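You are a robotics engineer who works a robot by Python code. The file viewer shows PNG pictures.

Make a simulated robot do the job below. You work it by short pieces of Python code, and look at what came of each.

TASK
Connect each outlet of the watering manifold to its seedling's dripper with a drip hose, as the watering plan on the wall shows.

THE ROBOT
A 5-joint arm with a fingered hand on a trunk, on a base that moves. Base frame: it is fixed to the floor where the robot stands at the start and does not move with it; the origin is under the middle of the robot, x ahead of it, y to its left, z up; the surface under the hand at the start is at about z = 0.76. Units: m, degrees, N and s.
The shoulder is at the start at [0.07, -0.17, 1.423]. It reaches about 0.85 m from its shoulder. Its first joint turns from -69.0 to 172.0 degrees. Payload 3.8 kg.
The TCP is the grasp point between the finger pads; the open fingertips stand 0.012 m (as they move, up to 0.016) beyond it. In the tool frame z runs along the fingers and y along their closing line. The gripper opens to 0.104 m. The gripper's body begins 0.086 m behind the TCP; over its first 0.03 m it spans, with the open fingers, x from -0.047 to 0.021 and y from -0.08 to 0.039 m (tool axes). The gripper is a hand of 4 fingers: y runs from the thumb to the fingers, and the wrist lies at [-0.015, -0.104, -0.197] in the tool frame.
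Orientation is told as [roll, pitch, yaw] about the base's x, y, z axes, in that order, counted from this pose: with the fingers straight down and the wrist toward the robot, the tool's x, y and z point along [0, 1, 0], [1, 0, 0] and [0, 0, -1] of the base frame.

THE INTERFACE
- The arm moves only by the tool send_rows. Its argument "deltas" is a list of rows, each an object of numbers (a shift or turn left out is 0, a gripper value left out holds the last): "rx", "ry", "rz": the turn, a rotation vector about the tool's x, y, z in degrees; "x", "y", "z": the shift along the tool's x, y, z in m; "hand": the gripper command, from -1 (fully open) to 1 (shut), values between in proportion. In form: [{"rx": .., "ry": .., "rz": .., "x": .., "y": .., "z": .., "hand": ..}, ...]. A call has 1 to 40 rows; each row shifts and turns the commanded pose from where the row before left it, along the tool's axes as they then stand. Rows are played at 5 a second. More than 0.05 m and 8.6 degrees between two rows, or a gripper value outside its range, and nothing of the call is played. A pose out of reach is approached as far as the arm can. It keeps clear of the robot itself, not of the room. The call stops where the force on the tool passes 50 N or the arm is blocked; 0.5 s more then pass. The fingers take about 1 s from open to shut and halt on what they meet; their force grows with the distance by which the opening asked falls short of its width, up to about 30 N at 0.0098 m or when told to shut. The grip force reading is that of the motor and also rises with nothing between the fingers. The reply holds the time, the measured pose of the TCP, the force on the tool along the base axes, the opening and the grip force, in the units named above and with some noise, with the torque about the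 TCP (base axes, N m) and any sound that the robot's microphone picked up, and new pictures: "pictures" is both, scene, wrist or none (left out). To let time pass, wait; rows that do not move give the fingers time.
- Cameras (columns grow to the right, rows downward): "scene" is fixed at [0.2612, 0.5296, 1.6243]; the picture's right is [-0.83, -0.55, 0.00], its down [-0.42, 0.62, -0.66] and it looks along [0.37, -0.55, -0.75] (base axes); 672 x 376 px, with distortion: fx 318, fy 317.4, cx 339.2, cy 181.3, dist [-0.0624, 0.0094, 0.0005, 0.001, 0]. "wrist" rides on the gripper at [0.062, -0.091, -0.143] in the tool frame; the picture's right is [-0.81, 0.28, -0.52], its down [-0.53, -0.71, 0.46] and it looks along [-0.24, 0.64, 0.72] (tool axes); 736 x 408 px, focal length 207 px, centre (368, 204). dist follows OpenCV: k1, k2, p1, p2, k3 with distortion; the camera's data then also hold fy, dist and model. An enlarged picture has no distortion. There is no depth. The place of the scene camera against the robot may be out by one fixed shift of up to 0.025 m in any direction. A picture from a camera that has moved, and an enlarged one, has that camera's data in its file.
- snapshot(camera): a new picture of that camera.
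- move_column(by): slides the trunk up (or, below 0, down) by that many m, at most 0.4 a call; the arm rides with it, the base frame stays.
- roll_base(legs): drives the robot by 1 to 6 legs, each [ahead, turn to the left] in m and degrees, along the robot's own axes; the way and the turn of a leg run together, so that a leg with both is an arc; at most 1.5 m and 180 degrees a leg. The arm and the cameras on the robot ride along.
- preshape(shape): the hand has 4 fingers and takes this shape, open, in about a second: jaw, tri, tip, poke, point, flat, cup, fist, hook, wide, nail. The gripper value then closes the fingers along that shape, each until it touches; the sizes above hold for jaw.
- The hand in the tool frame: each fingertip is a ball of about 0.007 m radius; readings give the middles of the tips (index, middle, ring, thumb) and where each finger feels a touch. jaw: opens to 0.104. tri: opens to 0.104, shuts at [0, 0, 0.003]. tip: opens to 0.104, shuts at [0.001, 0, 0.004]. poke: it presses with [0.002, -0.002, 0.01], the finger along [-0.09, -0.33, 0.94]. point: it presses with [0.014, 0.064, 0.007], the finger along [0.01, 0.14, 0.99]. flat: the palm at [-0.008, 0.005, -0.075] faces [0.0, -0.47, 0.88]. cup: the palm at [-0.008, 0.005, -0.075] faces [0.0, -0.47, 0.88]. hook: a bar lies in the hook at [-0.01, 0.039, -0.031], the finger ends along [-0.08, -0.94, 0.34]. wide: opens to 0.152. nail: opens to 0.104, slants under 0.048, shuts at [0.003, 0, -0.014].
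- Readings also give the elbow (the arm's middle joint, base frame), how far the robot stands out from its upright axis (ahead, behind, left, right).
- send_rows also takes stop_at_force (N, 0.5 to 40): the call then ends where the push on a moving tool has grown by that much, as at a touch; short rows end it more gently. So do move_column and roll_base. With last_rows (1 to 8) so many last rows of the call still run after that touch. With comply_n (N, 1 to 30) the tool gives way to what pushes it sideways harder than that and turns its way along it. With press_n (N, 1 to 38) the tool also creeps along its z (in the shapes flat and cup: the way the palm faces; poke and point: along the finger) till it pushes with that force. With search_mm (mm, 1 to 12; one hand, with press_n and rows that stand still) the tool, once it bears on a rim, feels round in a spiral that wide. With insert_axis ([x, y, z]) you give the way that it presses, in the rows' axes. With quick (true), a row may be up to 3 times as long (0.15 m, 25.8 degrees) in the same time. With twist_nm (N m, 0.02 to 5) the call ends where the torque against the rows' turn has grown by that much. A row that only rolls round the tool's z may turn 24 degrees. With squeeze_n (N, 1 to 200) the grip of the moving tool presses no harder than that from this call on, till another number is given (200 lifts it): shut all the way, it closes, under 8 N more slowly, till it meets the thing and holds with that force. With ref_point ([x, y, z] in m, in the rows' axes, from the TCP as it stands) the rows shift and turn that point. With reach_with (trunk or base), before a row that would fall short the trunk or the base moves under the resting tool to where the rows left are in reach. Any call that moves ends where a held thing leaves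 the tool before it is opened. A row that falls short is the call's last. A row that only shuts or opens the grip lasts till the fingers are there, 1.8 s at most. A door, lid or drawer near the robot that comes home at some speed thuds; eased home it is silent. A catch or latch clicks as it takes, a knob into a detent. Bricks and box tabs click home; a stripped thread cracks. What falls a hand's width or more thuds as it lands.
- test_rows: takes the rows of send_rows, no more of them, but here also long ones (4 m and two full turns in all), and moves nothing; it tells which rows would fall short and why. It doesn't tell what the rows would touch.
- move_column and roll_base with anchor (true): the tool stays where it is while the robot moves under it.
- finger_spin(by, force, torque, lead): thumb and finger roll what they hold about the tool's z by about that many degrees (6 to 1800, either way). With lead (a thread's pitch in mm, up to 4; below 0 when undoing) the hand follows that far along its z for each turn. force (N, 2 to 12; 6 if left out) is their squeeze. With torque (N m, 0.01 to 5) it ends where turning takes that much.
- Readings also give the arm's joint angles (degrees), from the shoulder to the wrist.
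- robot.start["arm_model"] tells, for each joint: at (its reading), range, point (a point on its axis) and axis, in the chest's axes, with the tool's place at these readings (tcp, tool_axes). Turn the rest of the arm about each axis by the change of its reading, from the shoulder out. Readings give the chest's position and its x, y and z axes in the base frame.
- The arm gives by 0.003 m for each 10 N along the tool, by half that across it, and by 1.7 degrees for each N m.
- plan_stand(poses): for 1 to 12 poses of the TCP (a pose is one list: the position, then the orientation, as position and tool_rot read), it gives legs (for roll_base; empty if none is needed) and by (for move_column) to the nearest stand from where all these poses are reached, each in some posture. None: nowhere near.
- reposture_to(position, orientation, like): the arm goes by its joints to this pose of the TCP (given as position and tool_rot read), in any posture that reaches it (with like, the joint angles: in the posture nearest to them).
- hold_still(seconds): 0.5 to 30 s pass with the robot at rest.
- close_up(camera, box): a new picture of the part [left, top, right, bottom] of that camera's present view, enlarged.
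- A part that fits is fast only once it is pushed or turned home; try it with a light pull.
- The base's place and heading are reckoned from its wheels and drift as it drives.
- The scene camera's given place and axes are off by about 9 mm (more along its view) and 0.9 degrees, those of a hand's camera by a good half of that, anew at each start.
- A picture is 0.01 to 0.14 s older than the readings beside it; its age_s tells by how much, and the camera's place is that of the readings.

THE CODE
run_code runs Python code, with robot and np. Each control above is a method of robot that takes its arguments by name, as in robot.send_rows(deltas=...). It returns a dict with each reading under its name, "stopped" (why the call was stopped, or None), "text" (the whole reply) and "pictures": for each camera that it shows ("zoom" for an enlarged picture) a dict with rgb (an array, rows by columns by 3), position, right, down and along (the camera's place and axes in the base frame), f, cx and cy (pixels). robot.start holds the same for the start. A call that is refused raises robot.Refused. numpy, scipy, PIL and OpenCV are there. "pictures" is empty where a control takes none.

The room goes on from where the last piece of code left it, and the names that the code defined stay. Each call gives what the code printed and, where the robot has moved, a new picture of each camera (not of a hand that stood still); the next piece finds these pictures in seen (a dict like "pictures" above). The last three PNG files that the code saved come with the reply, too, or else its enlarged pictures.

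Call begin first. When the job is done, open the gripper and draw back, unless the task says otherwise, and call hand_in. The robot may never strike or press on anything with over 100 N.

Request:
begin()

```text
The code runs in /workdir/runs/start0.
time: 0.0
position: [0.433, -0.4488, 1.0284]
tool_rot: [0.0, 0.0, 0.0]
contact_force: [-0.2, 0.2, -0.2]
moment: [0.01, -0.01, -0.02]
width: 0.1037
gripper_force: 0.0
shape: jaw
fingertips: [[0.006, 0.0586, 0.0032], [-0.0114, 0.0585, 0.0041], [-0.0275, 0.0599, 0.001], [0.0003, -0.0588, 0.0016]]
joint angles: [-53.0, 106.6, 0.0, 102.7, 0.0, -12.7, 106.6]
elbow: [0.1648, -0.4957, 1.4553]
trunk travel left (down, up): [-0.875, 0.065]
robot x, y, heading: [-0.0003, -0.0003, -0.2]
stands out: [0.509, 0.272, 0.309, 0.562]
chest position: [0.0002, -0.0009, 1.4235]
chest axes: [[1.0, 0.0, 0.0], [0.0, 1.0, 0.0003], [0.0, -0.0003, 1.0]]
at 0 s; pictures: scene, wrist
```

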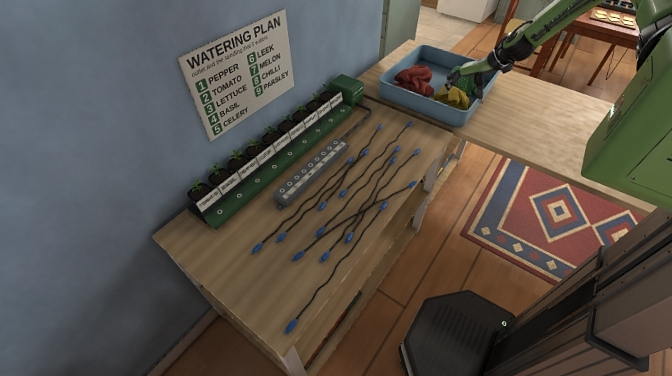

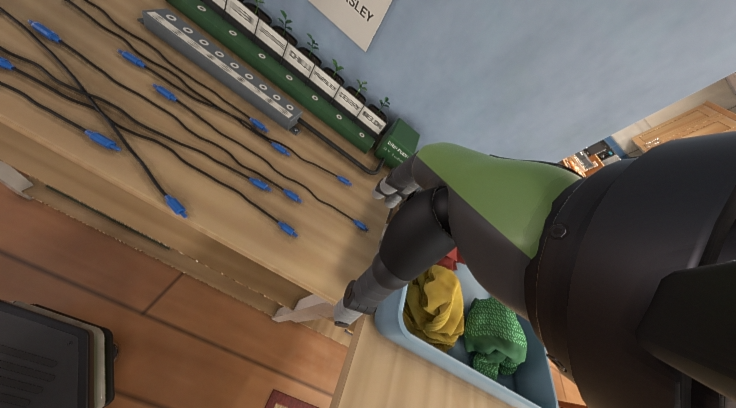

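```python
import numpy as np, json
from PIL import Image
print({k:(v if k!='pictures' else None) for k,v in robot.start.items() if k!='text'})
for k,v in robot.start['pictures'].items():
    print(k,{a:b for a,b in v.items() if a!='rgb'})
def save(p,name,scale=1):
    im=Image.fromarray(p['rgb'] if isinstance(p,dict) else p)
    if scale!=1: im=im.resize((int(im.width*scale),int(im.height*scale)),Image.LANCZOS)
    im.save(name)
r=robot.close_up(camera='scene',box=[170,0,310,145]); z1=r['pictures']['zoom']; save(z1,'a.png')
print({a:b for a,b in z1.items() if a!='rgb'}, z1['rgb'].shape)
r=robot.close_up(camera='scene',box=[175,70,375,240]); z2=r['pictures']['zoom']; save(z2,'b.png')
r=robot.close_up(camera='scene',box=[230,110,440,340]); z3=r['pictures']['zoom']; save(z3,'c.png')
```

```text
{'stopped': None, 'time': 0.0, 'position': [0.433, -0.4488, 1.0284], 'tool_rot': [0.0, 0.0, 0.0], 'contact_force': [-0.2, 0.2, -0.2], 'moment': [0.01, -0.01, -0.02], 'width': 0.1037, 'gripper_force': 0.0, 'shape': 'jaw', 'fingertips': [[0.006, 0.0586, 0.0032], [-0.0114, 0.0585, 0.0041], [-0.0275, 0.0599, 0.001], [0.0003, -0.0588, 0.0016]], 'joint angles': [-53.0, 106.6, 0.0, 102.7, 0.0, -12.7, 106.6], 'elbow': [0.1648, -0.4957, 1.4553], 'trunk travel left (down, up)': [-0.875, 0.065], 'robot x, y, heading': [-0.0003, -0.0003, -0.2], 'stands out': [0.509, 0.272, 0.309, 0.562], 'chest position': [0.0002, -0.0009, 1.4235], 'chest axes': [[1.0, 0.0, 0.0], [0.0, 1.0, 0.0003], [0.0, -0.0003, 1.0]], 'pictures': None, 'arm_model': {'at': [-52.99, 106.6, 0.0, 102.71, 0.0, -12.71, 106.59], 'range': [[-66.0, 170.0], [-23.0, 147.0], [0.0, 0.0], [2.0, 144.0], [0.0, 0.0], [-115.0, 115.0], [-172.0, 172.0]], 'point': [[0.0699, -0.1, 0.0001], [0.0699, -0.1692, 0.0001], [0.0932, -0.2668, 0.0177], [0.1652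, -0.4945, 0.0349], [0.2245, -0.5032, -0.0394], [0.328, -0.4626, -0.1969], [0.3611, -0.4626, -0.2408]], 'axis': [[0.0, -1.0, 0.0003], [-0.602, 0.0002, 0.7985], [0.0, 0.0, 0.0], [0.7653, 0.2858, 0.5768], [0.0, 0.0, 0.0], [0.7653, 0.2858, 0.5768], [0.602, -0.0002, -0.7985]], 'slides': [False, False, False, False, False, False, False], 'tcp': [0.4325, -0.4476, -0.3941], 'tool_axes': [[-0.0001, 1.0, -0.0003], [1.0, 0.0001, 0.0002], [0.0002, -0.0003, -1.0]]}}
scene {'position': array([0.2612, 0.5296, 1.6243]), 'right': array([-0.8328, -0.5536,  0.    ]), 'down': array([-0.4152,  0.6245, -0.6615]), 'along': array([ 0.3662, -0.5509, -0.7499]), 'f': 318.0, 'cx': 339.2, 'cy': 181.3, 'fy': 317.4, 'dist': array([-0.0624,  0.0094,  0.0005,  0.001 ,  0.    ]), 'model': 'radial', 'age_s': 0.039}
wrist {'position': array([ 0.3411, -0.3858,  1.1705]), 'right': array([ 0.2738, -0.8104,  0.518 ]), 'down': array([-0.7145, -0.5319, -0.4545]), 'along': array([ 0.6438, -0.2457, -0.7246]), 'f': 207.0, 'cx': 368.0, 'cy': 204.0, 'age_s': 0.05}
{'position': array([0.2612, 0.5296, 1.6243]), 'right': array([-0.8328, -0.5536,  0.    ]), 'down': array([-0.4152,  0.6245, -0.6615]), 'along': array([ 0.3662, -0.5509, -0.7499]), 'f': 786.5, 'cx': 590.1, 'cy': 467.5, 'age_s': 0.039} (378, 672, 3)
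at 0 s; pictures: a.png, b.png, c.png
```

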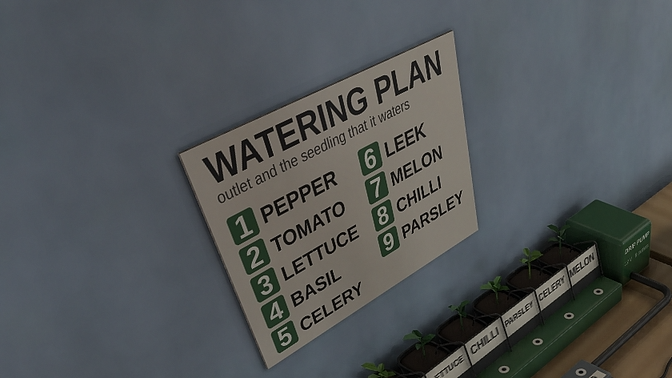

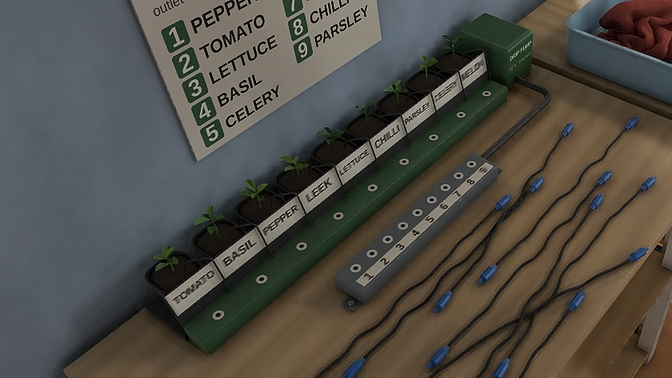

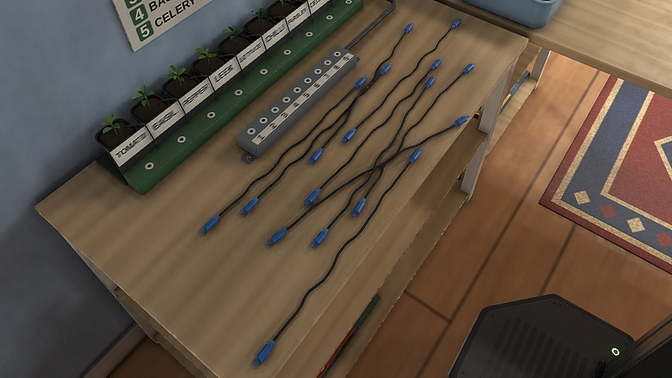

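```python
r=robot.close_up(camera='scene',box=[240,220,340,280]); save(r['pictures']['zoom'],'a.png',1.5)
r=robot.close_up(camera='scene',box=[265,130,365,215]); save(r['pictures']['zoom'],'b.png',1.5)
r=robot.close_up(camera='wrist',box=[70,100,230,220]); save(r['pictures']['zoom'],'c.png',1.5)
```

```text
at 0 s; pictures: a.png, b.png, c.png
```

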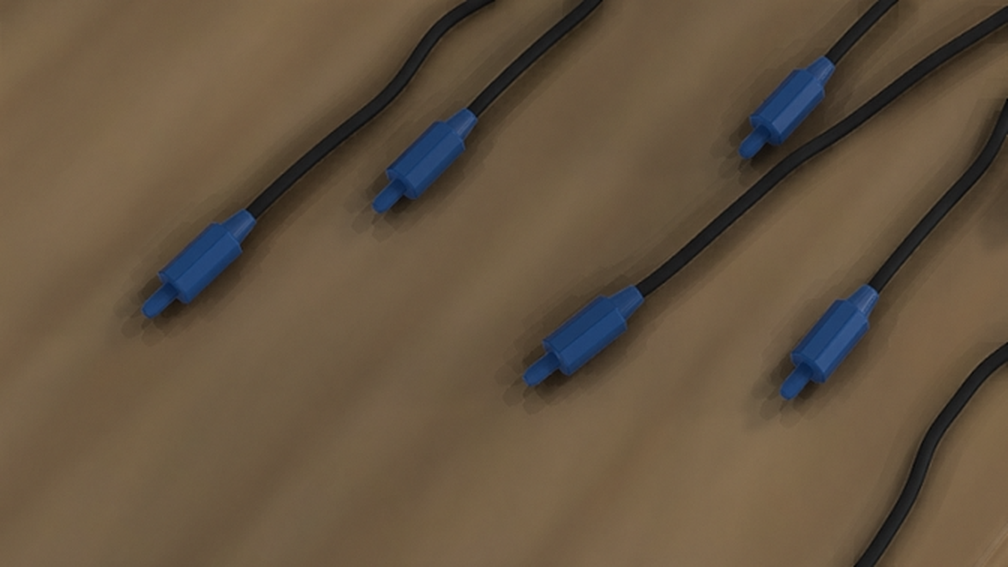

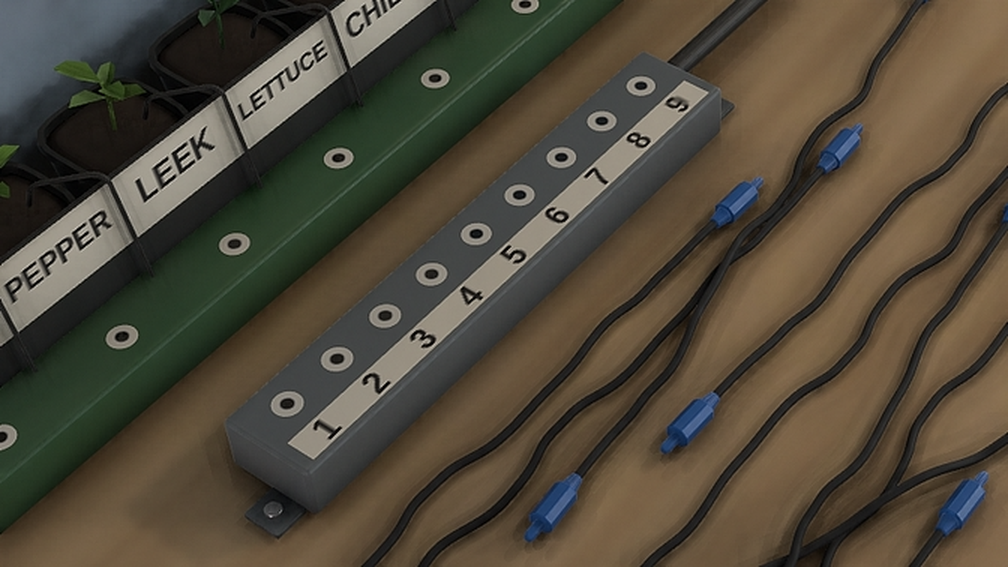

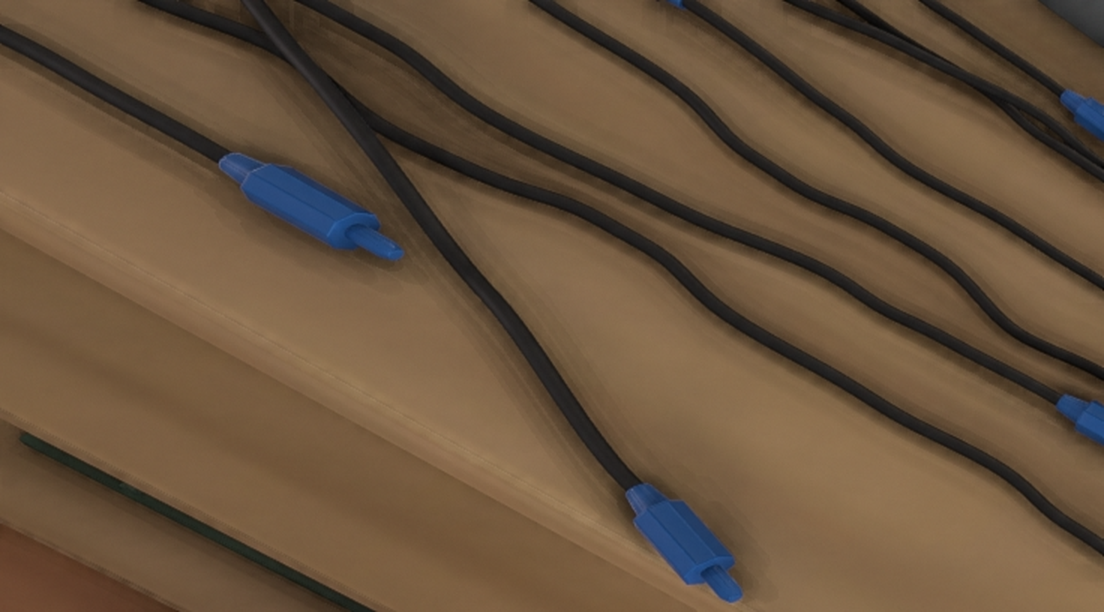

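```python
import cv2
from scipy.spatial.transform import Rotation as Rot
def ray(p,u,v):
    if 'dist' in p and p.get('dist') is not None:
        K=np.array([[p['f'],0,p['cx']],[0,p.get('fy',p['f']),p['cy']],[0,0,1]])
        x,y=cv2.undistortPoints(np.array([[[u,v]]],float),K,np.array(p['dist']))[0,0]
    else:
        x=(u-p['cx'])/p['f']; y=(v-p['cy'])/p['f']
    d=np.array(p['along'])+x*np.array(p['right'])+y*np.array(p['down'])
    return np.array(p['position']),d/np.linalg.norm(d)
def onz(p,u,v,z):
    o,d=ray(p,u,v); return o+d*(z-o[2])/d[2]
def proj(p,P):
    q=np.asarray(P,float)-p['position']
    c=np.stack([q@p['right'],q@p['down'],q@p['along']],-1)
    if 'dist' in p and p.get('dist') is not None:
        K=np.array([[p['f'],0,p['cx']],[0,p.get('fy',p['f']),p['cy']],[0,0,1]])
        o=cv2.projectPoints(c.reshape(-1,3),np.zeros(3),np.zeros(3),K,np.array(p['dist']))[0].reshape(c.shape[:-1]+(2,))
        return o
    return np.stack([p['cx']+p['f']*c[...,0]/c[...,2],p['cy']+p['f']*c[...,1]/c[...,2]],-1)
def tri(rays):
    A=np.zeros((3,3));b=np.zeros(3)
    for o,d in rays:
        M=np.eye(3)-np.outer(d,d);A+=M;b+=M@o
    P=np.linalg.solve(A,b)
    return P,[float(np.linalg.norm(np.cross(P-o,d))) for o,d in rays]
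np.set_printoptions(precision=4,suppress=True,linewidth=160)
S0=robot.start['pictures']['scene'];W0=robot.start['pictures']['wrist']
# match plugs
for s,w in [((461,121),(176,206)),((414,156),(101,141)),((468,68),(288,229)),((456,23),(360,225)),((407,30),(344,180))]:
    print(tri([ray(z3,*s),ray(W0,*w)]))
pl=[(208,225),(250,206),(316,156),(349,135),(311,197),(277,237),(319,237),(359,206),(264,353),(361,82),(385,69),(407,30),(456,23),(436,64),(430,82),(468,68),(461,121),(414,156)]
for s in pl: print(s,onz(z3,*s,0.768))
print('man')
for s in [(356,268),(372,253),(387,239),(403,225),(417,212),(432,199),(445,187),(458,175),(471,164)]: print(onz(z2,*s,0.79))
print('drip')
for s in [(218,315),(261,279),(301,246),(338,215),(373,187),(405,161),(434,137),(461,115),(487,93)]: print(onz(z2,*s,0.79))
print('table')
for s in [(152,236),(300,375),(463,137),(365,95)]: print(onz(S0,*s,0.76))
print(z2['f'],z2['cx'])
```

```text
(array([ 0.4582, -0.224 ,  0.7791]), [0.006496845619214337, 0.00649684561921413])
(array([ 0.4966, -0.0841,  0.776 ]), [0.003997959913574412, 0.0039979599135743496])
(array([ 0.5135, -0.3838,  0.7839]), [0.005318414237112969, 0.005318414237113012])
(array([ 0.6051, -0.5125,  0.7932]), [0.002995935429943007, 0.0029959354299432983])
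(array([ 0.7043, -0.432 ,  0.7818]), [0.004396797232286009, 0.004396797232285967])
(208, 225) [0.7401 0.269  0.768 ]
(250, 206) [0.7013 0.1936 0.768 ]
(316, 156) [0.6653 0.0248 0.768 ]
(349, 135) [ 0.6389 -0.0609  0.768 ]
(311, 197) [0.615  0.1118 0.768 ]
(277, 237) [0.6164 0.2166 0.768 ]
(319, 237) [0.5517 0.1737 0.768 ]
(359, 206) [0.5257 0.0769 0.768 ]
(264, 353) [0.5067 0.3875 0.768 ]
(361, 82) [ 0.7041 -0.2127  0.768 ]
(385, 69) [ 0.6795 -0.2829  0.768 ]
(407, 30) [ 0.707  -0.4431  0.768 ]
(456, 23) [ 0.6124 -0.5409  0.768 ]
(436, 64) [ 0.5842 -0.3676  0.768 ]
(430, 82) [ 0.5677 -0.3034  0.768 ]
(468, 68) [ 0.5128 -0.3979  0.768 ]
(461, 121) [ 0.4541 -0.2318  0.768 ]
(414, 156) [ 0.4947 -0.0887  0.768 ]
man
[0.807  0.0599 0.79  ]
[0.806  0.0216 0.79  ]
[ 0.805  -0.0154  0.79  ]
[ 0.8025 -0.0548  0.79  ]
[ 0.8014 -0.0918  0.79  ]
[ 0.7987 -0.1312  0.79  ]
[ 0.7975 -0.1679  0.79  ]
[ 0.7961 -0.2059  0.79  ]
[ 0.7932 -0.243   0.79  ]
drip
[0.9186 0.2432 0.79  ]
[0.9154 0.1586 0.79  ]
[0.9113 0.0736 0.79  ]
[ 0.908  -0.0124  0.79  ]
[ 0.9025 -0.0981  0.79  ]
[ 0.8977 -0.1833  0.79  ]
[ 0.8938 -0.2673  0.79  ]
[ 0.8893 -0.3502  0.79  ]
[ 0.8862 -0.4378  0.79  ]
table
[1.0548 0.4234 0.76  ]
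[0.4189 0.4622 0.76  ]
[ 0.3895 -0.598   0.76  ]
[ 0.8867 -0.6348  0.76  ]
688.6 479.5
at 0 s; pictures: none, as the robot has not moved
```

```python
import time, os
print(os.cpu_count())
AM=robot.start['arm_model']
Q0=np.array(AM['at']);PT=np.array(AM['point']);AX=np.array(AM['axis']);RG=np.array(AM['range'])
ACT=[0,1,3,5,6]
for i in ACT: AX[i]/=np.linalg.norm(AX[i])
T0p=np.array(AM['tcp']);T0R=np.array(AM['tool_axes']).T
U_,_,V_=np.linalg.svd(T0R);T0R=U_@V_
RB=np.array([[0,1,0],[1,0,0],[0,0,-1.]]).T
def rotm(a,t):
    K=np.array([[0,-a[2],a[1]],[a[2],0,-a[0]],[-a[1],a[0],0]])
    return np.eye(3)+np.sin(t)*K+(1-np.cos(t))*K@K
def fk(q,full=False):
    R=np.eye(3);t=np.zeros(3);ps=[];ax=[]
    for k,i in enumerate(ACT):
        ps.append(R@PT[i]+t);ax.append(R@AX[i])
        Ri=rotm(AX[i],np.radians(q[k]-Q0[i]))
        t=R@(PT[i]-Ri@PT[i])+t;R=R@Ri
    if full: return R@T0p+t,R@T0R,np.array(ps),np.array(ax)
    return R@T0p+t,R@T0R
def rpy2R(rpy): return Rot.from_euler('xyz',rpy,degrees=True).as_matrix()@RB
def R2rpy(R): return Rot.from_matrix(R@RB.T).as_euler('xyz',degrees=True)
print(fk(Q0[ACT]))
r=robot.preshape(shape='tip');print(r['text'])
r=robot.send_rows(deltas=[{'hand':0.4}]*3,pictures='both');print(r['text'])
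r=robot.close_up(camera='scene',box=[430,30,550,110]); save(r['pictures']['zoom'],'a.png',1.5)
```

```text
2
(array([ 0.4325, -0.4476, -0.3941]), array([[-0.0001,  1.    ,  0.0002],
       [ 1.    ,  0.0001, -0.0003],
       [-0.0003,  0.0002, -1.    ]]))
time: 0.9
position: [0.433, -0.4488, 1.0284]
tool_rot: [0.0, 0.0, 0.0]
contact_force: [0.4, 0.7, -0.8]
moment: [-0.02, 0.02, 0.03]
width: 0.1029
gripper_force: 0.0
shape: tip
fingertips: [[0.0005, 0.0582, 0.0033], [-0.0099, -0.0035, -0.0419], [-0.0257, -0.0062, -0.0501], [0.0003, -0.0588, 0.0016]]
joint angles: [-53.0, 106.6, 0.0, 102.7, 0.0, -12.7, 106.6]
elbow: [0.1648, -0.4957, 1.4553]
trunk travel left (down, up): [-0.875, 0.065]
robot x, y, heading: [-0.0003, -0.0003, -0.2]
stands out: [0.5, 0.272, 0.309, 0.562]
chest position: [0.0001, -0.0009, 1.4235]
chest axes: [[1.0, 0.0, 0.0], [0.0, 1.0, 0.0003], [0.0, -0.0003, 1.0]]
time: 2.9
position: [0.433, -0.4488, 1.0284]
tool_rot: [0.0, 0.0, 0.0]
contact_force: [-0.3, 0.0, -0.5]
mean force: [-0.01, 0.05, 0.19]
moment: [0.01, 0.02, 0.04]
width: 0.0328
gripper_force: 0.1
shape: tip
fingertips: [[0.0015, 0.0218, 0.004], [-0.0087, -0.0037, -0.0466], [-0.0245, -0.0077, -0.0555], [0.0005, -0.0224, 0.0028]]
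joint angles: [-53.0, 106.6, 0.0, 102.7, 0.0, -12.7, 106.6]
elbow: [0.1648, -0.4957, 1.4553]
joints allow a turn about the tool's z of: [0.0, 0.0]
trunk travel left (down, up): [-0.875, 0.065]
robot x, y, heading: [-0.0003, -0.0003, -0.2]
stands out: [0.481, 0.272, 0.309, 0.562]
chest position: [0.0001, -0.0009, 1.4235]
chest axes: [[1.0, 0.0, 0.0], [0.0, 1.0, 0.0003], [0.0, -0.0003, 1.0]]
at 3 s; pictures: scene, wrist, a.png
```

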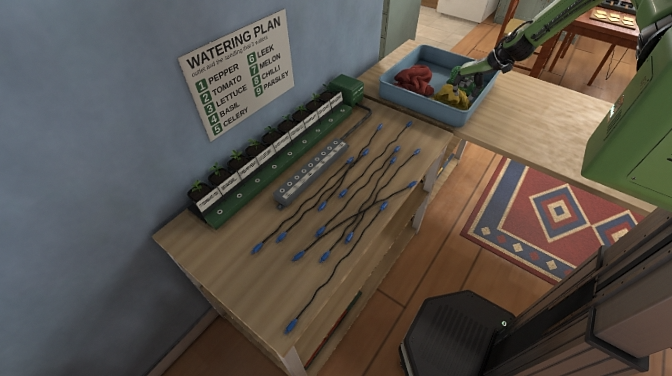

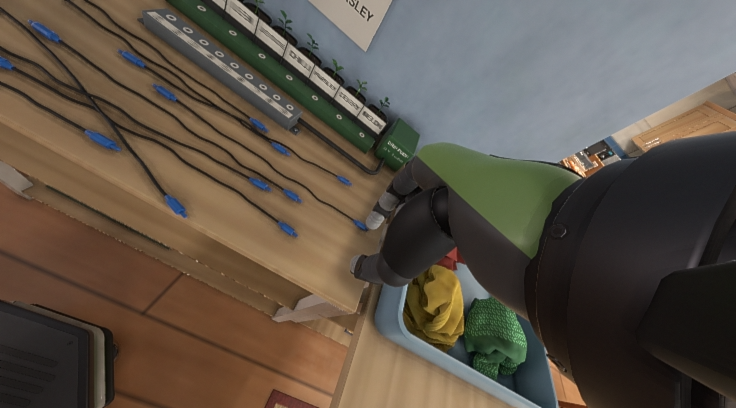

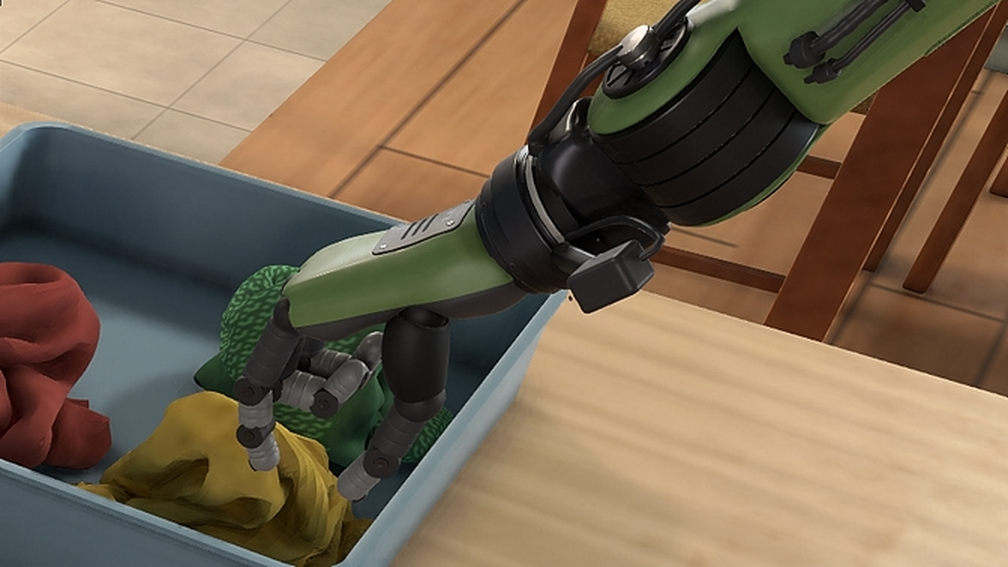

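```python
from scipy.optimize import least_squares
LO=RG[ACT,0]+2;HI=RG[ACT,1]-2
class St: pass
st=St()
def upd(r):
    st.r=r;st.p=np.array(r['position']);st.R=rpy2R(r['tool_rot']);st.q=np.array(r['joint angles'])[ACT]
    st.cp=np.array(r['chest position']);A=np.array(r['chest axes']).T
    U,_,V=np.linalg.svd(A);st.cR=U@V
    st.base=np.array(r['robot x, y, heading']);st.w=r['width'];st.F=np.array(r['contact_force']);st.tips=np.array(r['fingertips'])
    return r
def fkw(q,cp=None,cR=None):
    cp=st.cp if cp is None else cp; cR=st.cR if cR is None else cR
    p,R=fk(q);return cp+cR@p,cR@R
def rv(R): return Rot.from_matrix(R).as_rotvec()
def ik(p,R=None,axis=None,q0=None,cp=None,cR=None,wr=0.1,pt=np.zeros(3),wq=0):
    q0=st.q if q0 is None else np.array(q0,float)
    def f(q):
        a,B=fkw(q,cp,cR);e=[a+B@pt-p]
        if R is not None: e.append(wr*rv(B@R.T))
        if axis is not None: e.append(0.2*(B@axis[0]-axis[1]))
        if wq: e.append(wq*np.radians(q-q0))
        return np.concatenate(e)
    s=least_squares(f,np.clip(q0,LO+.01,HI-.01),bounds=(LO,HI),x_scale=30,xtol=1e-10,ftol=1e-12,gtol=1e-12)
    return s.x,np.linalg.norm(s.fun)
def rows_from(poses,p0,R0,hand=None):
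    rows=[]
    for p,R in poses:
        d=R0.T@(p-p0);w=np.degrees(rv(R0.T@R))
        row=dict(x=float(d[0]),y=float(d[1]),z=float(d[2]),rx=float(w[0]),ry=float(w[1]),rz=float(w[2]))
        if hand is not None: row['hand']=hand
        rows.append(row);p0,R0=p,R
    return rows
def brief(r=None):
    r=r or st.r
    print('t',r['time'],'p',r['position'],'rot',r['tool_rot'],'q',st.q,'F',r.get('mean force',r['contact_force']),'w',r['width'],'g',r['gripper_force'],'cz',r['chest position'][2],'stop',r['stopped'])
def jpath(q0,q1,dp=0.03,da=6):
    n=1
    while True:
        ps=[fkw(q0+(q1-q0)*k/n) for k in range(n+1)]
        if all(np.linalg.norm(ps[k+1][0]-ps[k][0])<dp and np.degrees(np.linalg.norm(rv(ps[k][1].T@ps[k+1][1])))<da for k in range(n)): return ps
        n+=max(1,n//4)
upd(r if 'position' in r and 'joint angles' in r else robot.hold_still(seconds=0.5))
brief();print(fkw(st.q))
# candidate viewing pose
for q in ([10,20,70,-20,20],[20,10,60,-30,0],[0,30,80,-30,30]):
    p,R,ps,ax=fk(np.array(q,float),True);print(q,p+st.cp,R2rpy(R),ps[2]+st.cp,ps[3]+st.cp)
ps=jpath(st.q,np.array([10,20,70,-20,20.]));print(len(ps));print(np.array([p for p,R in ps]))
```

```text
t 3.4 p [0.433, -0.4488, 1.0284] rot [0.0, 0.0, 0.0] q [-53.  106.6 102.7 -12.7 106.6] F [0.09, 0.19, -0.11] w 0.0331 g 0.0 cz 1.4235 stop None
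(array([ 0.4325, -0.4484,  1.0292]), array([[ 0.    ,  1.    ,  0.    ],
       [ 1.    , -0.    ,  0.0001],
       [ 0.0001,  0.    , -1.    ]]))
[10, 20, 70, -20, 20] [ 0.6041 -0.3602  0.91  ] [ -2.2924 -25.4629 -12.2904] [ 0.1546 -0.2863  1.1147] [ 0.4273 -0.329   1.0436]
[20, 10, 60, -30, 0] [ 0.6314 -0.2797  0.8754] [ -9.6617 -13.1039  -1.237 ] [ 0.2122 -0.2291  1.1196] [ 0.4854 -0.2582  1.0435]
[0, 30, 80, -30, 30] [ 0.5277 -0.4323  0.9084] [ -6.1594 -18.8795 -16.8452] [ 0.0997 -0.3399  1.1297] [ 0.3737 -0.3792  1.0617]
34
[[ 0.4325 -0.4484  1.0292]
 [ 0.4374 -0.4614  1.0337]
 [ 0.4414 -0.474   1.0376]
 [ 0.4447 -0.486   1.0409]
 [ 0.4473 -0.4976  1.0434]
 [ 0.4493 -0.5085  1.0452]
 [ 0.4508 -0.5187  1.0462]
 [ 0.452  -0.5281  1.0464]
 [ 0.4528 -0.5367  1.0458]
 [ 0.4534 -0.5444  1.0442]
 [ 0.454  -0.5512  1.0419]
 [ 0.4545 -0.5569  1.0387]
 [ 0.4552 -0.5616  1.0347]
 [ 0.456  -0.5652  1.0299]
 [ 0.4572 -0.5676  1.0244]
 [ 0.4587 -0.5687  1.0183]
 [ 0.4607 -0.5687  1.0115]
 [ 0.4633 -0.5673  1.0043]
 [ 0.4665 -0.5646  0.9967]
 [ 0.4703 -0.5605  0.9887]
 [ 0.4749 -0.5551  0.9805]
 [ 0.4803 -0.5483  0.9723]
 [ 0.4865 -0.5401  0.964 ]
 [ 0.4935 -0.5305  0.956 ]
 [ 0.5013 -0.5195  0.9481]
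 [ 0.51   -0.5071  0.9407]
 [ 0.5195 -0.4933  0.9338]
 [ 0.5297 -0.4782  0.9275]
 [ 0.5407 -0.4617  0.922 ]
 [ 0.5523 -0.4438  0.9174]
 [ 0.5646 -0.4247  0.9138]
 [ 0.5773 -0.4044  0.9113]
 [ 0.5905 -0.3828  0.91  ]
 [ 0.6041 -0.3601  0.9099]]
at 3 s; pictures: scene, wrist
```

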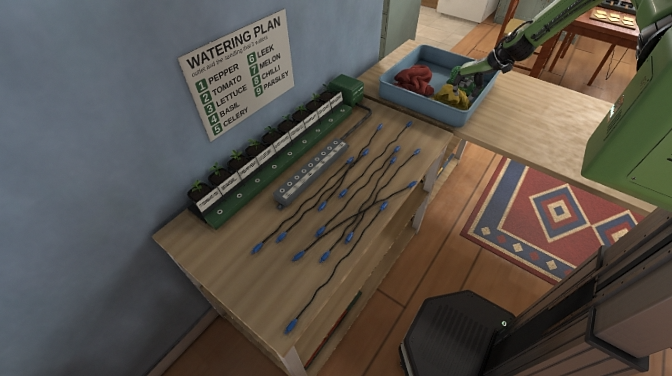

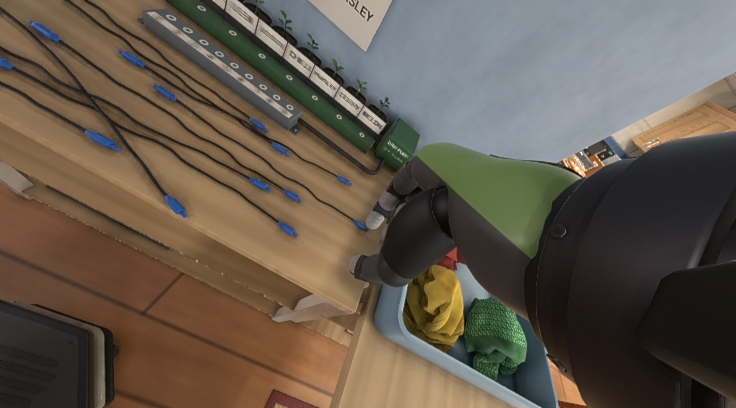

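```python
def send(rows,**kw):
    r=None
    for i in range(0,len(rows),40):
        r=upd(robot.send_rows(deltas=rows[i:i+40],**kw))
        if r['stopped']: print('STOPPED',r['stopped']);break
    return r
def goq(q,hand=None,dp=0.03,da=6,**kw):
    ps=jpath(st.q,np.array(q,float),dp,da)
    return send(rows_from(ps[1:],*ps[0],hand=hand),**kw)
qt=[15,15,75,-15,15]
print(fkw(np.array(qt,float))[0])
r=goq(qt);print(r['text']);print(fkw(st.q)[0]-st.p,np.degrees(rv(fkw(st.q)[1]@st.R.T)))
```

```text
[ 0.6716 -0.2968  1.0006]
time: 10.4
position: [0.6729, -0.2969, 0.9961]
tool_rot: [-0.1, -39.0, -7.7]
contact_force: [0.6, 0.3, 0.3]
moment: [-0.01, 0.0, 0.01]
width: 0.0331
gripper_force: 0.0
shape: tip
fingertips: [[0.0015, 0.0218, 0.004], [-0.0087, -0.0037, -0.0466], [-0.0245, -0.0077, -0.0555], [0.0005, -0.0224, 0.0028]]
joint angles: [15.2, 15.0, 0.0, 74.2, 0.0, -14.4, 14.9]
elbow: [0.1856, -0.2585, 1.1135]
joints allow a turn about the tool's z of: [0.0, 0.0]
trunk travel left (down, up): [-0.875, 0.065]
robot x, y, heading: [-0.0003, -0.0003, -0.2]
stands out: [0.702, 0.272, 0.309, 0.338]
chest position: [-0.0002, 0.0006, 1.4233]
chest axes: [[1.0, 0.0, -0.0003], [0.0, 1.0, -0.0002], [0.0003, 0.0002, 1.0]]
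[-0.0011  0.0002  0.0017] [0.0368 0.0285 0.0596]
at 10 s; pictures: scene, wrist
```

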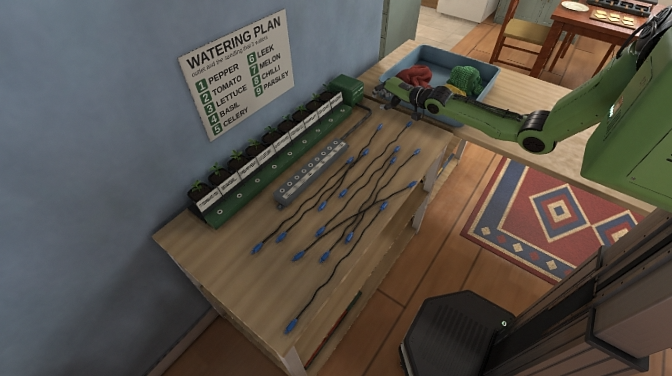

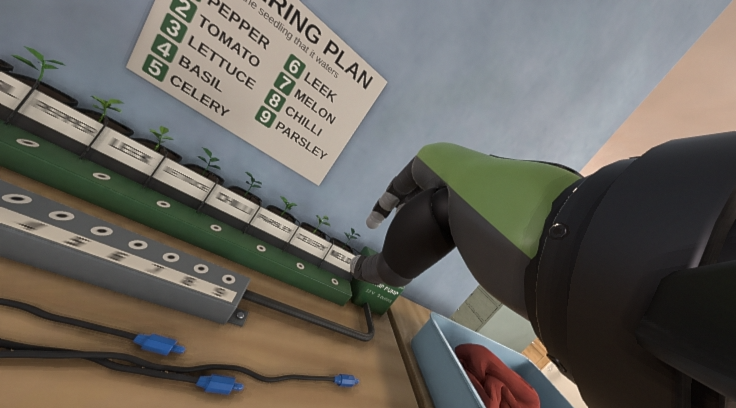

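```python
CAMP=np.array([0.062,-0.091,-0.143])
def camtool(pic,p,R):
    Rc=np.array([pic['right'],pic['down'],pic['along']]).T
    return R.T@(np.array(pic['position'])-p),R.T@Rc
print(camtool(W0,np.array(robot.start['position']),rpy2R([0,0,0])))
print(camtool(seen['wrist'],st.p,st.R))
CP0,CR0=camtool(W0,np.array(robot.start['position']),rpy2R([0,0,0]))
MAN=np.array([onz(z2,*s,0.8) for s in [(356,268),(372,253),(387,239),(403,225),(417,212),(432,199),(445,187),(458,175),(471,164)]])
DRP=np.array([onz(z2,*s,0.79) for s in [(218,315),(261,279),(301,246),(338,215),(373,187),(405,161),(434,137),(461,115),(487,93)]])
w=seen['wrist']
for i,uv in zip([8,7,6,5,4,3,2],[(228,279),(201,268),(172,257),(140,244),(103,231),(62,216),(16,199)]):
    print(tri([ray(w,*uv),ray(z2,*proj(z2,MAN[i]))]))
for i,uv in zip([8,7,6,5,4,3,2],[(335,281),(301,265),(262,248),(216,228),(163,204),(101,176),(27,143)]):
    print(tri([ray(w,*uv),ray(z2,*proj(z2,DRP[i]))]))
def fakecam(p,R):
    Rc=R@CR0
    return dict(position=p+R@CP0,right=Rc[:,0],down=Rc[:,1],along=Rc[:,2],f=207.,cx=368.,cy=204.)
for q in ([15,15,75,-15,15],[25,5,70,-40,-20],[30,0,65,-60,-50],[30,-12,60,-50,0],[25,-12,65,-30,40],[30,10,55,-30,70],[30,20,60,-50,-30],[35,-5,55,-60,30]):
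    p,R=fkw(np.array(q,float));c=fakecam(p,R);print(q,p,c['position'],proj(c,MAN[[0,8]]).round().tolist(),proj(c,DRP[[0,8]]).round().tolist())
```

```text
(array([ 0.063 , -0.0919, -0.1421]), array([[-0.8104, -0.5319, -0.2457],
       [ 0.2738, -0.7145,  0.6438],
       [-0.518 ,  0.4545,  0.7246]]))
(array([ 0.0616, -0.0915, -0.1438]), array([[-0.8109, -0.5323, -0.2431],
       [ 0.275 , -0.7132,  0.6448],
       [-0.5167,  0.456 ,  0.7247]]))
(array([ 0.7767, -0.2176,  0.82  ]), [0.002397541795202161, 0.002397541795202187])
(array([ 0.7808, -0.1833,  0.8184]), [0.0026318322915575903, 0.0026318322915573926])
(array([ 0.7845, -0.1492,  0.8157]), [0.00318656487390805, 0.0031865648739081297])
(array([ 0.7867, -0.1142,  0.8154]), [0.003806881679341092, 0.003806881679341186])
(array([ 0.7907, -0.0778,  0.8124]), [0.0033660136141397635, 0.003366013614139721])
(array([ 0.7921, -0.0418,  0.8119]), [0.0033033783868267773, 0.00330337838682639])
(array([ 0.7953, -0.0042,  0.8103]), [0.003079197581461252, 0.0030791975814611606])
(array([ 0.8536, -0.3871,  0.8315]), [0.001816748534331016, 0.00181674853433121])
(array([ 0.8637, -0.3142,  0.8253]), [0.0009505168251347874, 0.0009505168251347018])
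(array([ 0.8722, -0.2398,  0.8204]), [0.0012637029525109588, 0.0012637029525110399])
(array([ 0.8784, -0.1615,  0.8171]), [0.0012563556710239055, 0.0012563556710238478])
(array([ 0.8857, -0.0813,  0.8144]), [0.0016517405596722064, 0.0016517405596720826])
(array([0.8934, 0.0002, 0.8116]), [0.0017486482299618287, 0.0017486482299617558])
(array([0.8994, 0.0824, 0.8089]), [0.0022811892537178075, 0.002281189253717571])
[15, 15, 75, -15, 15] [ 0.6712 -0.2955  1.0003] [ 0.5202 -0.2116  1.053 ] [[-87.0, 175.0], [236.0, 292.0]] [[-153.0, 76.0], [344.0, 293.0]]
[25, 5, 70, -40, -20] [ 0.6825 -0.2255  0.9677] [ 0.541  -0.1501  1.0507] [[167.0, 61.0], [302.0, 241.0]] [[156.0, -33.0], [374.0, 283.0]]
[30, 0, 65, -60, -50] [ 0.6484 -0.1862  0.9391] [ 0.5185 -0.1363  1.0542] [[349.0, 68.0], [364.0, 238.0]] [[375.0, 0.0], [399.0, 312.0]]
[30, -12, 60, -50, 0] [ 0.6536 -0.0023  0.9393] [0.5497 0.0244 1.0846] [[335.0, 197.0], [473.0, 283.0]] [[288.0, 126.0], [545.0, 289.0]]
[25, -12, 65, -30, 40] [0.6964 0.0054 0.993 ] [0.5731 0.0103 1.1248] [[343.0, 281.0], [504.0, 245.0]] [[262.0, 259.0], [555.0, 195.0]]
[30, 10, 55, -30, 70] [ 0.7244 -0.257   0.9689] [ 0.6247 -0.2158  1.1137] [[148.0, 459.0], [357.0, 289.0]] [[10.0, 473.0], [405.0, 196.0]]
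[30, 20, 60, -50, -30] [ 0.6382 -0.423   0.9608] [ 0.5289 -0.3104  1.0501] [[81.0, -474.0], [277.0, 47.0]] [[82.0, -755.0], [354.0, 161.0]]
[35, -5, 55, -60, 30] [ 0.6592 -0.0734  0.9346] [ 0.6091 -0.0394  1.1047] [[268.0, 178.0], [441.0, 196.0]] [[175.0, 118.0], [514.0, 165.0]]
at 10 s; pictures: none, as the robot has not moved
```

```python
MAN=np.array([onz(z2,*s,0.81) for s in [(356,268),(372,253),(387,239),(403,225),(417,212),(432,199),(445,187),(458,175),(471,164)]])
DRP=np.array([onz(z2,*s,0.81) for s in [(218,315),(261,279),(301,246),(338,215),(373,187),(405,161),(434,137),(461,115),(487,93)]])
SZ={'wrist':(736,408),'scene':(672,376)}
def zoom(cam,uv,k=6):
    W,H=SZ[cam];w,h=W/k,H/k
    l=float(np.clip(uv[0]-w/2,0,W-w));t=float(np.clip(uv[1]-h/2,0,H-h))
    return robot.close_up(camera=cam,box=[l,t,l+w,t+h])['pictures']['zoom']
def snap(cam):
    return robot.snapshot(camera=cam)['pictures'][cam]
CAL=[]
def collect():
    upd(robot.hold_still(seconds=0.5))
    w=snap('wrist');zs=[]
    uv=proj(w,np.vstack([MAN,DRP]))
    ok=(uv[:,0]>5)&(uv[:,0]<520)&(uv[:,1]>5)&(uv[:,1]<403)
    todo=set(np.where(ok)[0])
    while todo:
        i=min(todo,key=lambda j:uv[j,0])
        z=zoom('wrist',uv[i]+[90,0],3);zs.append(z)
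        u2=proj(z,np.vstack([MAN,DRP]));H,W=z['rgb'].shape[:2]
        todo-={j for j in todo if 25<u2[j,0]<W-25 and 25<u2[j,1]<H-25}|{i}
    CAL.append(dict(p=st.p.copy(),R=st.R.copy(),q=st.q.copy(),cp=st.cp.copy(),cR=st.cR.copy(),w=w,zs=zs))
t0=time.time()
collect();print(time.time()-t0,len(CAL[-1]['zs']))
for q in ([25,5,70,-40,-20],[33,0,65,-60,-50],[34,-12,60,-50,0],[25,-12,65,-30,40],[39,-5,55,-60,30]):
    t0=time.time();goq(q);t1=time.time();collect();brief();print(t1-t0,time.time()-t1,len(CAL[-1]['zs']),camtool(CAL[-1]['w'],st.p,st.R)[0],fkw(st.q)[0]-st.p)
save(np.vstack([z['rgb'] for z in CAL[-1]['zs'][:2]]),'a.png')
```

```text
3.4664652347564697 2
t 13.1 p [0.6843, -0.2268, 0.968] rot [-21.2, -14.3, 15.3] q [ 25.3   5.1  69.9 -40.4 -19.8] F [0.2, -0.14, -0.12] w 0.0331 g 0.0 cz 1.4233 stop None
1.524174690246582 6.157919883728027 4 [ 0.0626 -0.0924 -0.1435] [-0.001   0.      0.0012]
t 15.3 p [0.6719, -0.1851, 0.9709] rot [-28.5, 9.0, 38.4] q [ 32.6  -0.1  66.1 -60.5 -50.2] F [0.12, 0.03, 0.5] w 0.0331 g 0.0 cz 1.4233 stop None
1.5288708209991455 5.208281993865967 4 [ 0.0626 -0.0922 -0.1423] [-0.0005 -0.0001  0.0017]
t 18.2 p [0.6857, -0.0014, 0.9785] rot [10.0, -7.2, 5.5] q [ 34.1 -12.   59.7 -50.    0. ] F [-0.02, 0.08, 0.09] w 0.0331 g 0.0 cz 1.4233 stop None
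2.298524856567383 4.804981470108032 3 [ 0.0609 -0.0903 -0.1441] [-0.0003 -0.0007  0.0019]
t 20.6 p [0.6973, 0.0054, 0.9887] rot [39.7, -9.0, -24.6] q [ 26.  -12.   64.7 -32.7  34.8] F [-0.44, 0.08, 0.02] w 0.0331 g 0.0 cz 1.4233 stop None
2.1787450313568115 3.8230321407318115 2 [ 0.0619 -0.0913 -0.1442] [-0.002  -0.0001  0.0017]
t 22.5 p [0.6912, -0.0717, 0.9756] rot [20.4, 7.8, -20.2] q [ 38.6  -5.2  55.7 -60.1  30.2] F [0.05, -0.36, 0.05] w 0.0331 g 0.1 cz 1.4233 stop None
1.4551231861114502 3.4886109828948975 2 [ 0.0609 -0.0904 -0.144 ] [-0.0006  0.0004  0.002 ]
at 22 s; pictures: scene, wrist, a.png
```

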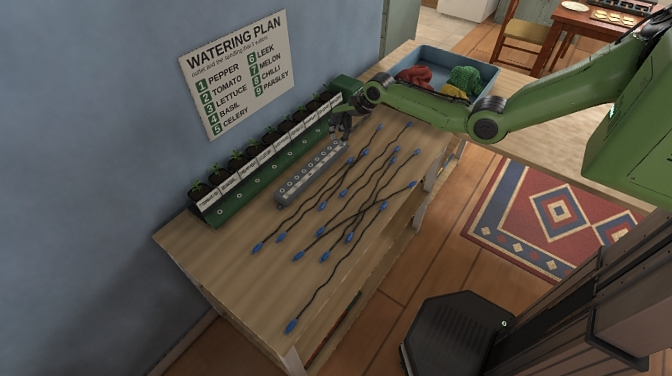

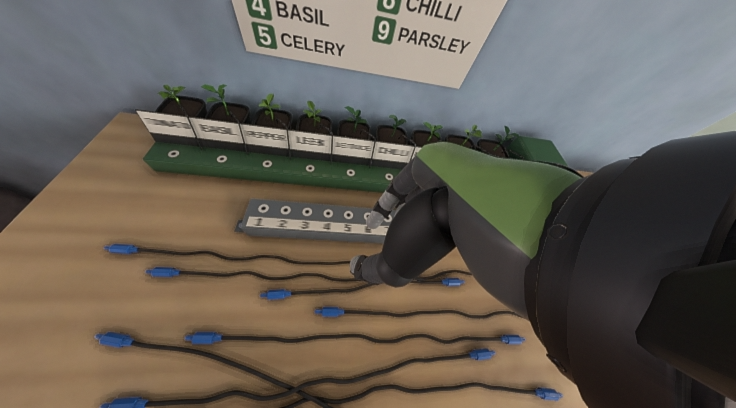

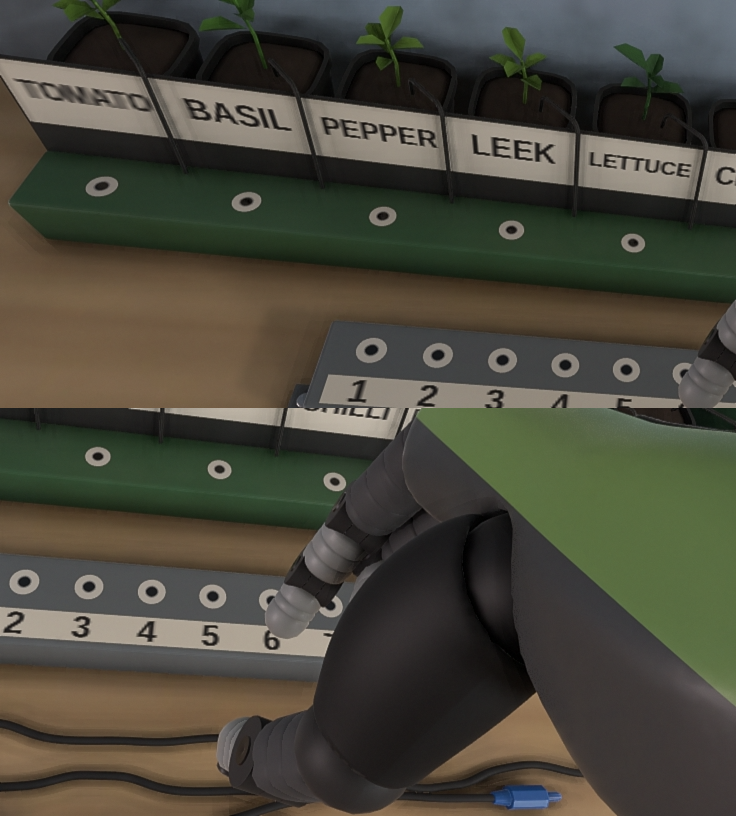

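```python
def rings(rgb,minax=4):
    g=rgb.astype(np.float32)
    v=cv2.GaussianBlur(g[...,0],(0,0),0.8)
    out=[]
    for th in (60,75,90,105,120,140):
        m=(v>th).astype(np.uint8)
        cs,hi=cv2.findContours(m,cv2.RETR_CCOMP,cv2.CHAIN_APPROX_NONE)
        if hi is None: continue
        for c,h in zip(cs,hi[0]):
            if h[3]!=-1 or h[2]==-1 or len(c)<14 or len(c)>600: continue
            (x,y),(a,b),an=cv2.fitEllipse(c)
            if min(a,b)<minax: continue
            pts=c[:,0,:]-[x,y];ca,sa=np.cos(np.radians(an)),np.sin(np.radians(an))
            rr=np.hypot((pts@[ca,sa])/(a/2),(pts@[-sa,ca])/(b/2))
            e=np.std(rr)*min(a,b)/2
            k=cs[h[2]];ar=cv2.contourArea(k)/max(cv2.contourArea(c),1)
            if e<0.6 and 0.08<ar<0.5 and np.hypot(*(k[:,0,:].mean(0)-[x,y]))<0.2*max(a,b): out.append((x+.5,y+.5,max(a,b)+1,min(a,b)+1,e))
    res=[]
    for o in out:
        for r_ in res:
            if np.hypot(r_[0][0]-o[0],r_[0][1]-o[1])<5: r_.append(o);break
        else: res.append([o])
    return np.array([np.median(np.array(r_),0) for r_ in res]).reshape(-1,5)
SOCK=np.vstack([MAN,DRP])
OBS=[]
for ci,c in enumerate(CAL):
    for z in c['zs']:
        rs=rings(z['rgb']);uv=proj(z,SOCK)
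        for x,y,a,b,e in rs:
            d=np.hypot(uv[:,0]-x,uv[:,1]-y);i=d.argmin();s=np.sort(d)
            if s[0]<0.6*s[1]: OBS.append((ci,i,(x-z['cx'])/z['f'],(y-z['cy'])/z['f'],a/z['f']))
    print(ci,sorted(set(o[1] for o in OBS if o[0]==ci)))
# scene
SOBS=[]
goq([15,15,75,-15,15]);print(st.r['text'])
sc=snap('scene');uv=proj(sc,SOCK)
for i in (0,3,6,9,11,13,15,17):
    z=zoom('scene',uv[i],6);rs=rings(z['rgb']);u2=proj(z,SOCK)
    for x,y,a,b,e in rs:
        d=np.hypot(u2[:,0]-x,u2[:,1]-y);j=d.argmin()
        if d[j]<10: SOBS.append((j,(x-z['cx'])/z['f'],(y-z['cy'])/z['f']))
print(sorted(set(o[0] for o in SOBS)))
```

```text
0 [np.int64(2), np.int64(3), np.int64(4), np.int64(5), np.int64(6), np.int64(7), np.int64(8), np.int64(11), np.int64(12), np.int64(13), np.int64(14), np.int64(15), np.int64(16), np.int64(17)]
1 [np.int64(0), np.int64(1), np.int64(2), np.int64(3), np.int64(4), np.int64(5), np.int64(6), np.int64(7), np.int64(8), np.int64(10), np.int64(11), np.int64(12), np.int64(13), np.int64(14), np.int64(15), np.int64(16), np.int64(17)]
2 [np.int64(0), np.int64(1), np.int64(2), np.int64(3), np.int64(4), np.int64(5), np.int64(6), np.int64(7), np.int64(8), np.int64(10), np.int64(11), np.int64(12), np.int64(13), np.int64(14), np.int64(17)]
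3 [np.int64(0), np.int64(1), np.int64(2), np.int64(9), np.int64(10), np.int64(11), np.int64(12), np.int64(15)]
4 [np.int64(0), np.int64(9), np.int64(10), np.int64(11), np.int64(12)]
5 [np.int64(0), np.int64(1), np.int64(2), np.int64(3), np.int64(4), np.int64(9), np.int64(10), np.int64(11), np.int64(12), np.int64(13), np.int64(14)]
time: 25.0
position: [0.6721, -0.2962, 0.9977]
tool_rot: [-0.4, -38.9, -7.3]
contact_force: [-0.3, -0.9, -0.3]
moment: [0.01, 0.0, -0.03]
width: 0.0331
gripper_force: 0.1
shape: tip
fingertips: [[0.0015, 0.0218, 0.004], [-0.0087, -0.0037, -0.0466], [-0.0245, -0.0077, -0.0555], [0.0005, -0.0224, 0.0028]]
joint angles: [15.1, 14.9, 0.0, 74.7, 0.0, -15.0, 14.5]
elbow: [0.1842, -0.2594, 1.1128]
joints allow a turn about the tool's z of: [0.0, 0.0]
trunk travel left (down, up): [-0.875, 0.065]
robot x, y, heading: [-0.0003, -0.0003, -0.2]
stands out: [0.702, 0.272, 0.309, 0.337]
chest position: [0.0001, 0.0001, 1.4226]
chest axes: [[1.0, 0.0, 0.0002], [0.0, 1.0, 0.0003], [-0.0002, -0.0003, 1.0]]
[np.int64(0), np.int64(1), np.int64(2), np.int64(3), np.int64(4), np.int64(5), np.int64(6), np.int64(7), np.int64(8), np.int64(9), np.int64(10), np.int64(11), np.int64(12), np.int64(13), np.int64(14), np.int64(15), np.int64(16), np.int64(17)]
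at 25 s; pictures: scene, wrist, 058_zoom.png, 059_zoom.png, 060_zoom.png
```

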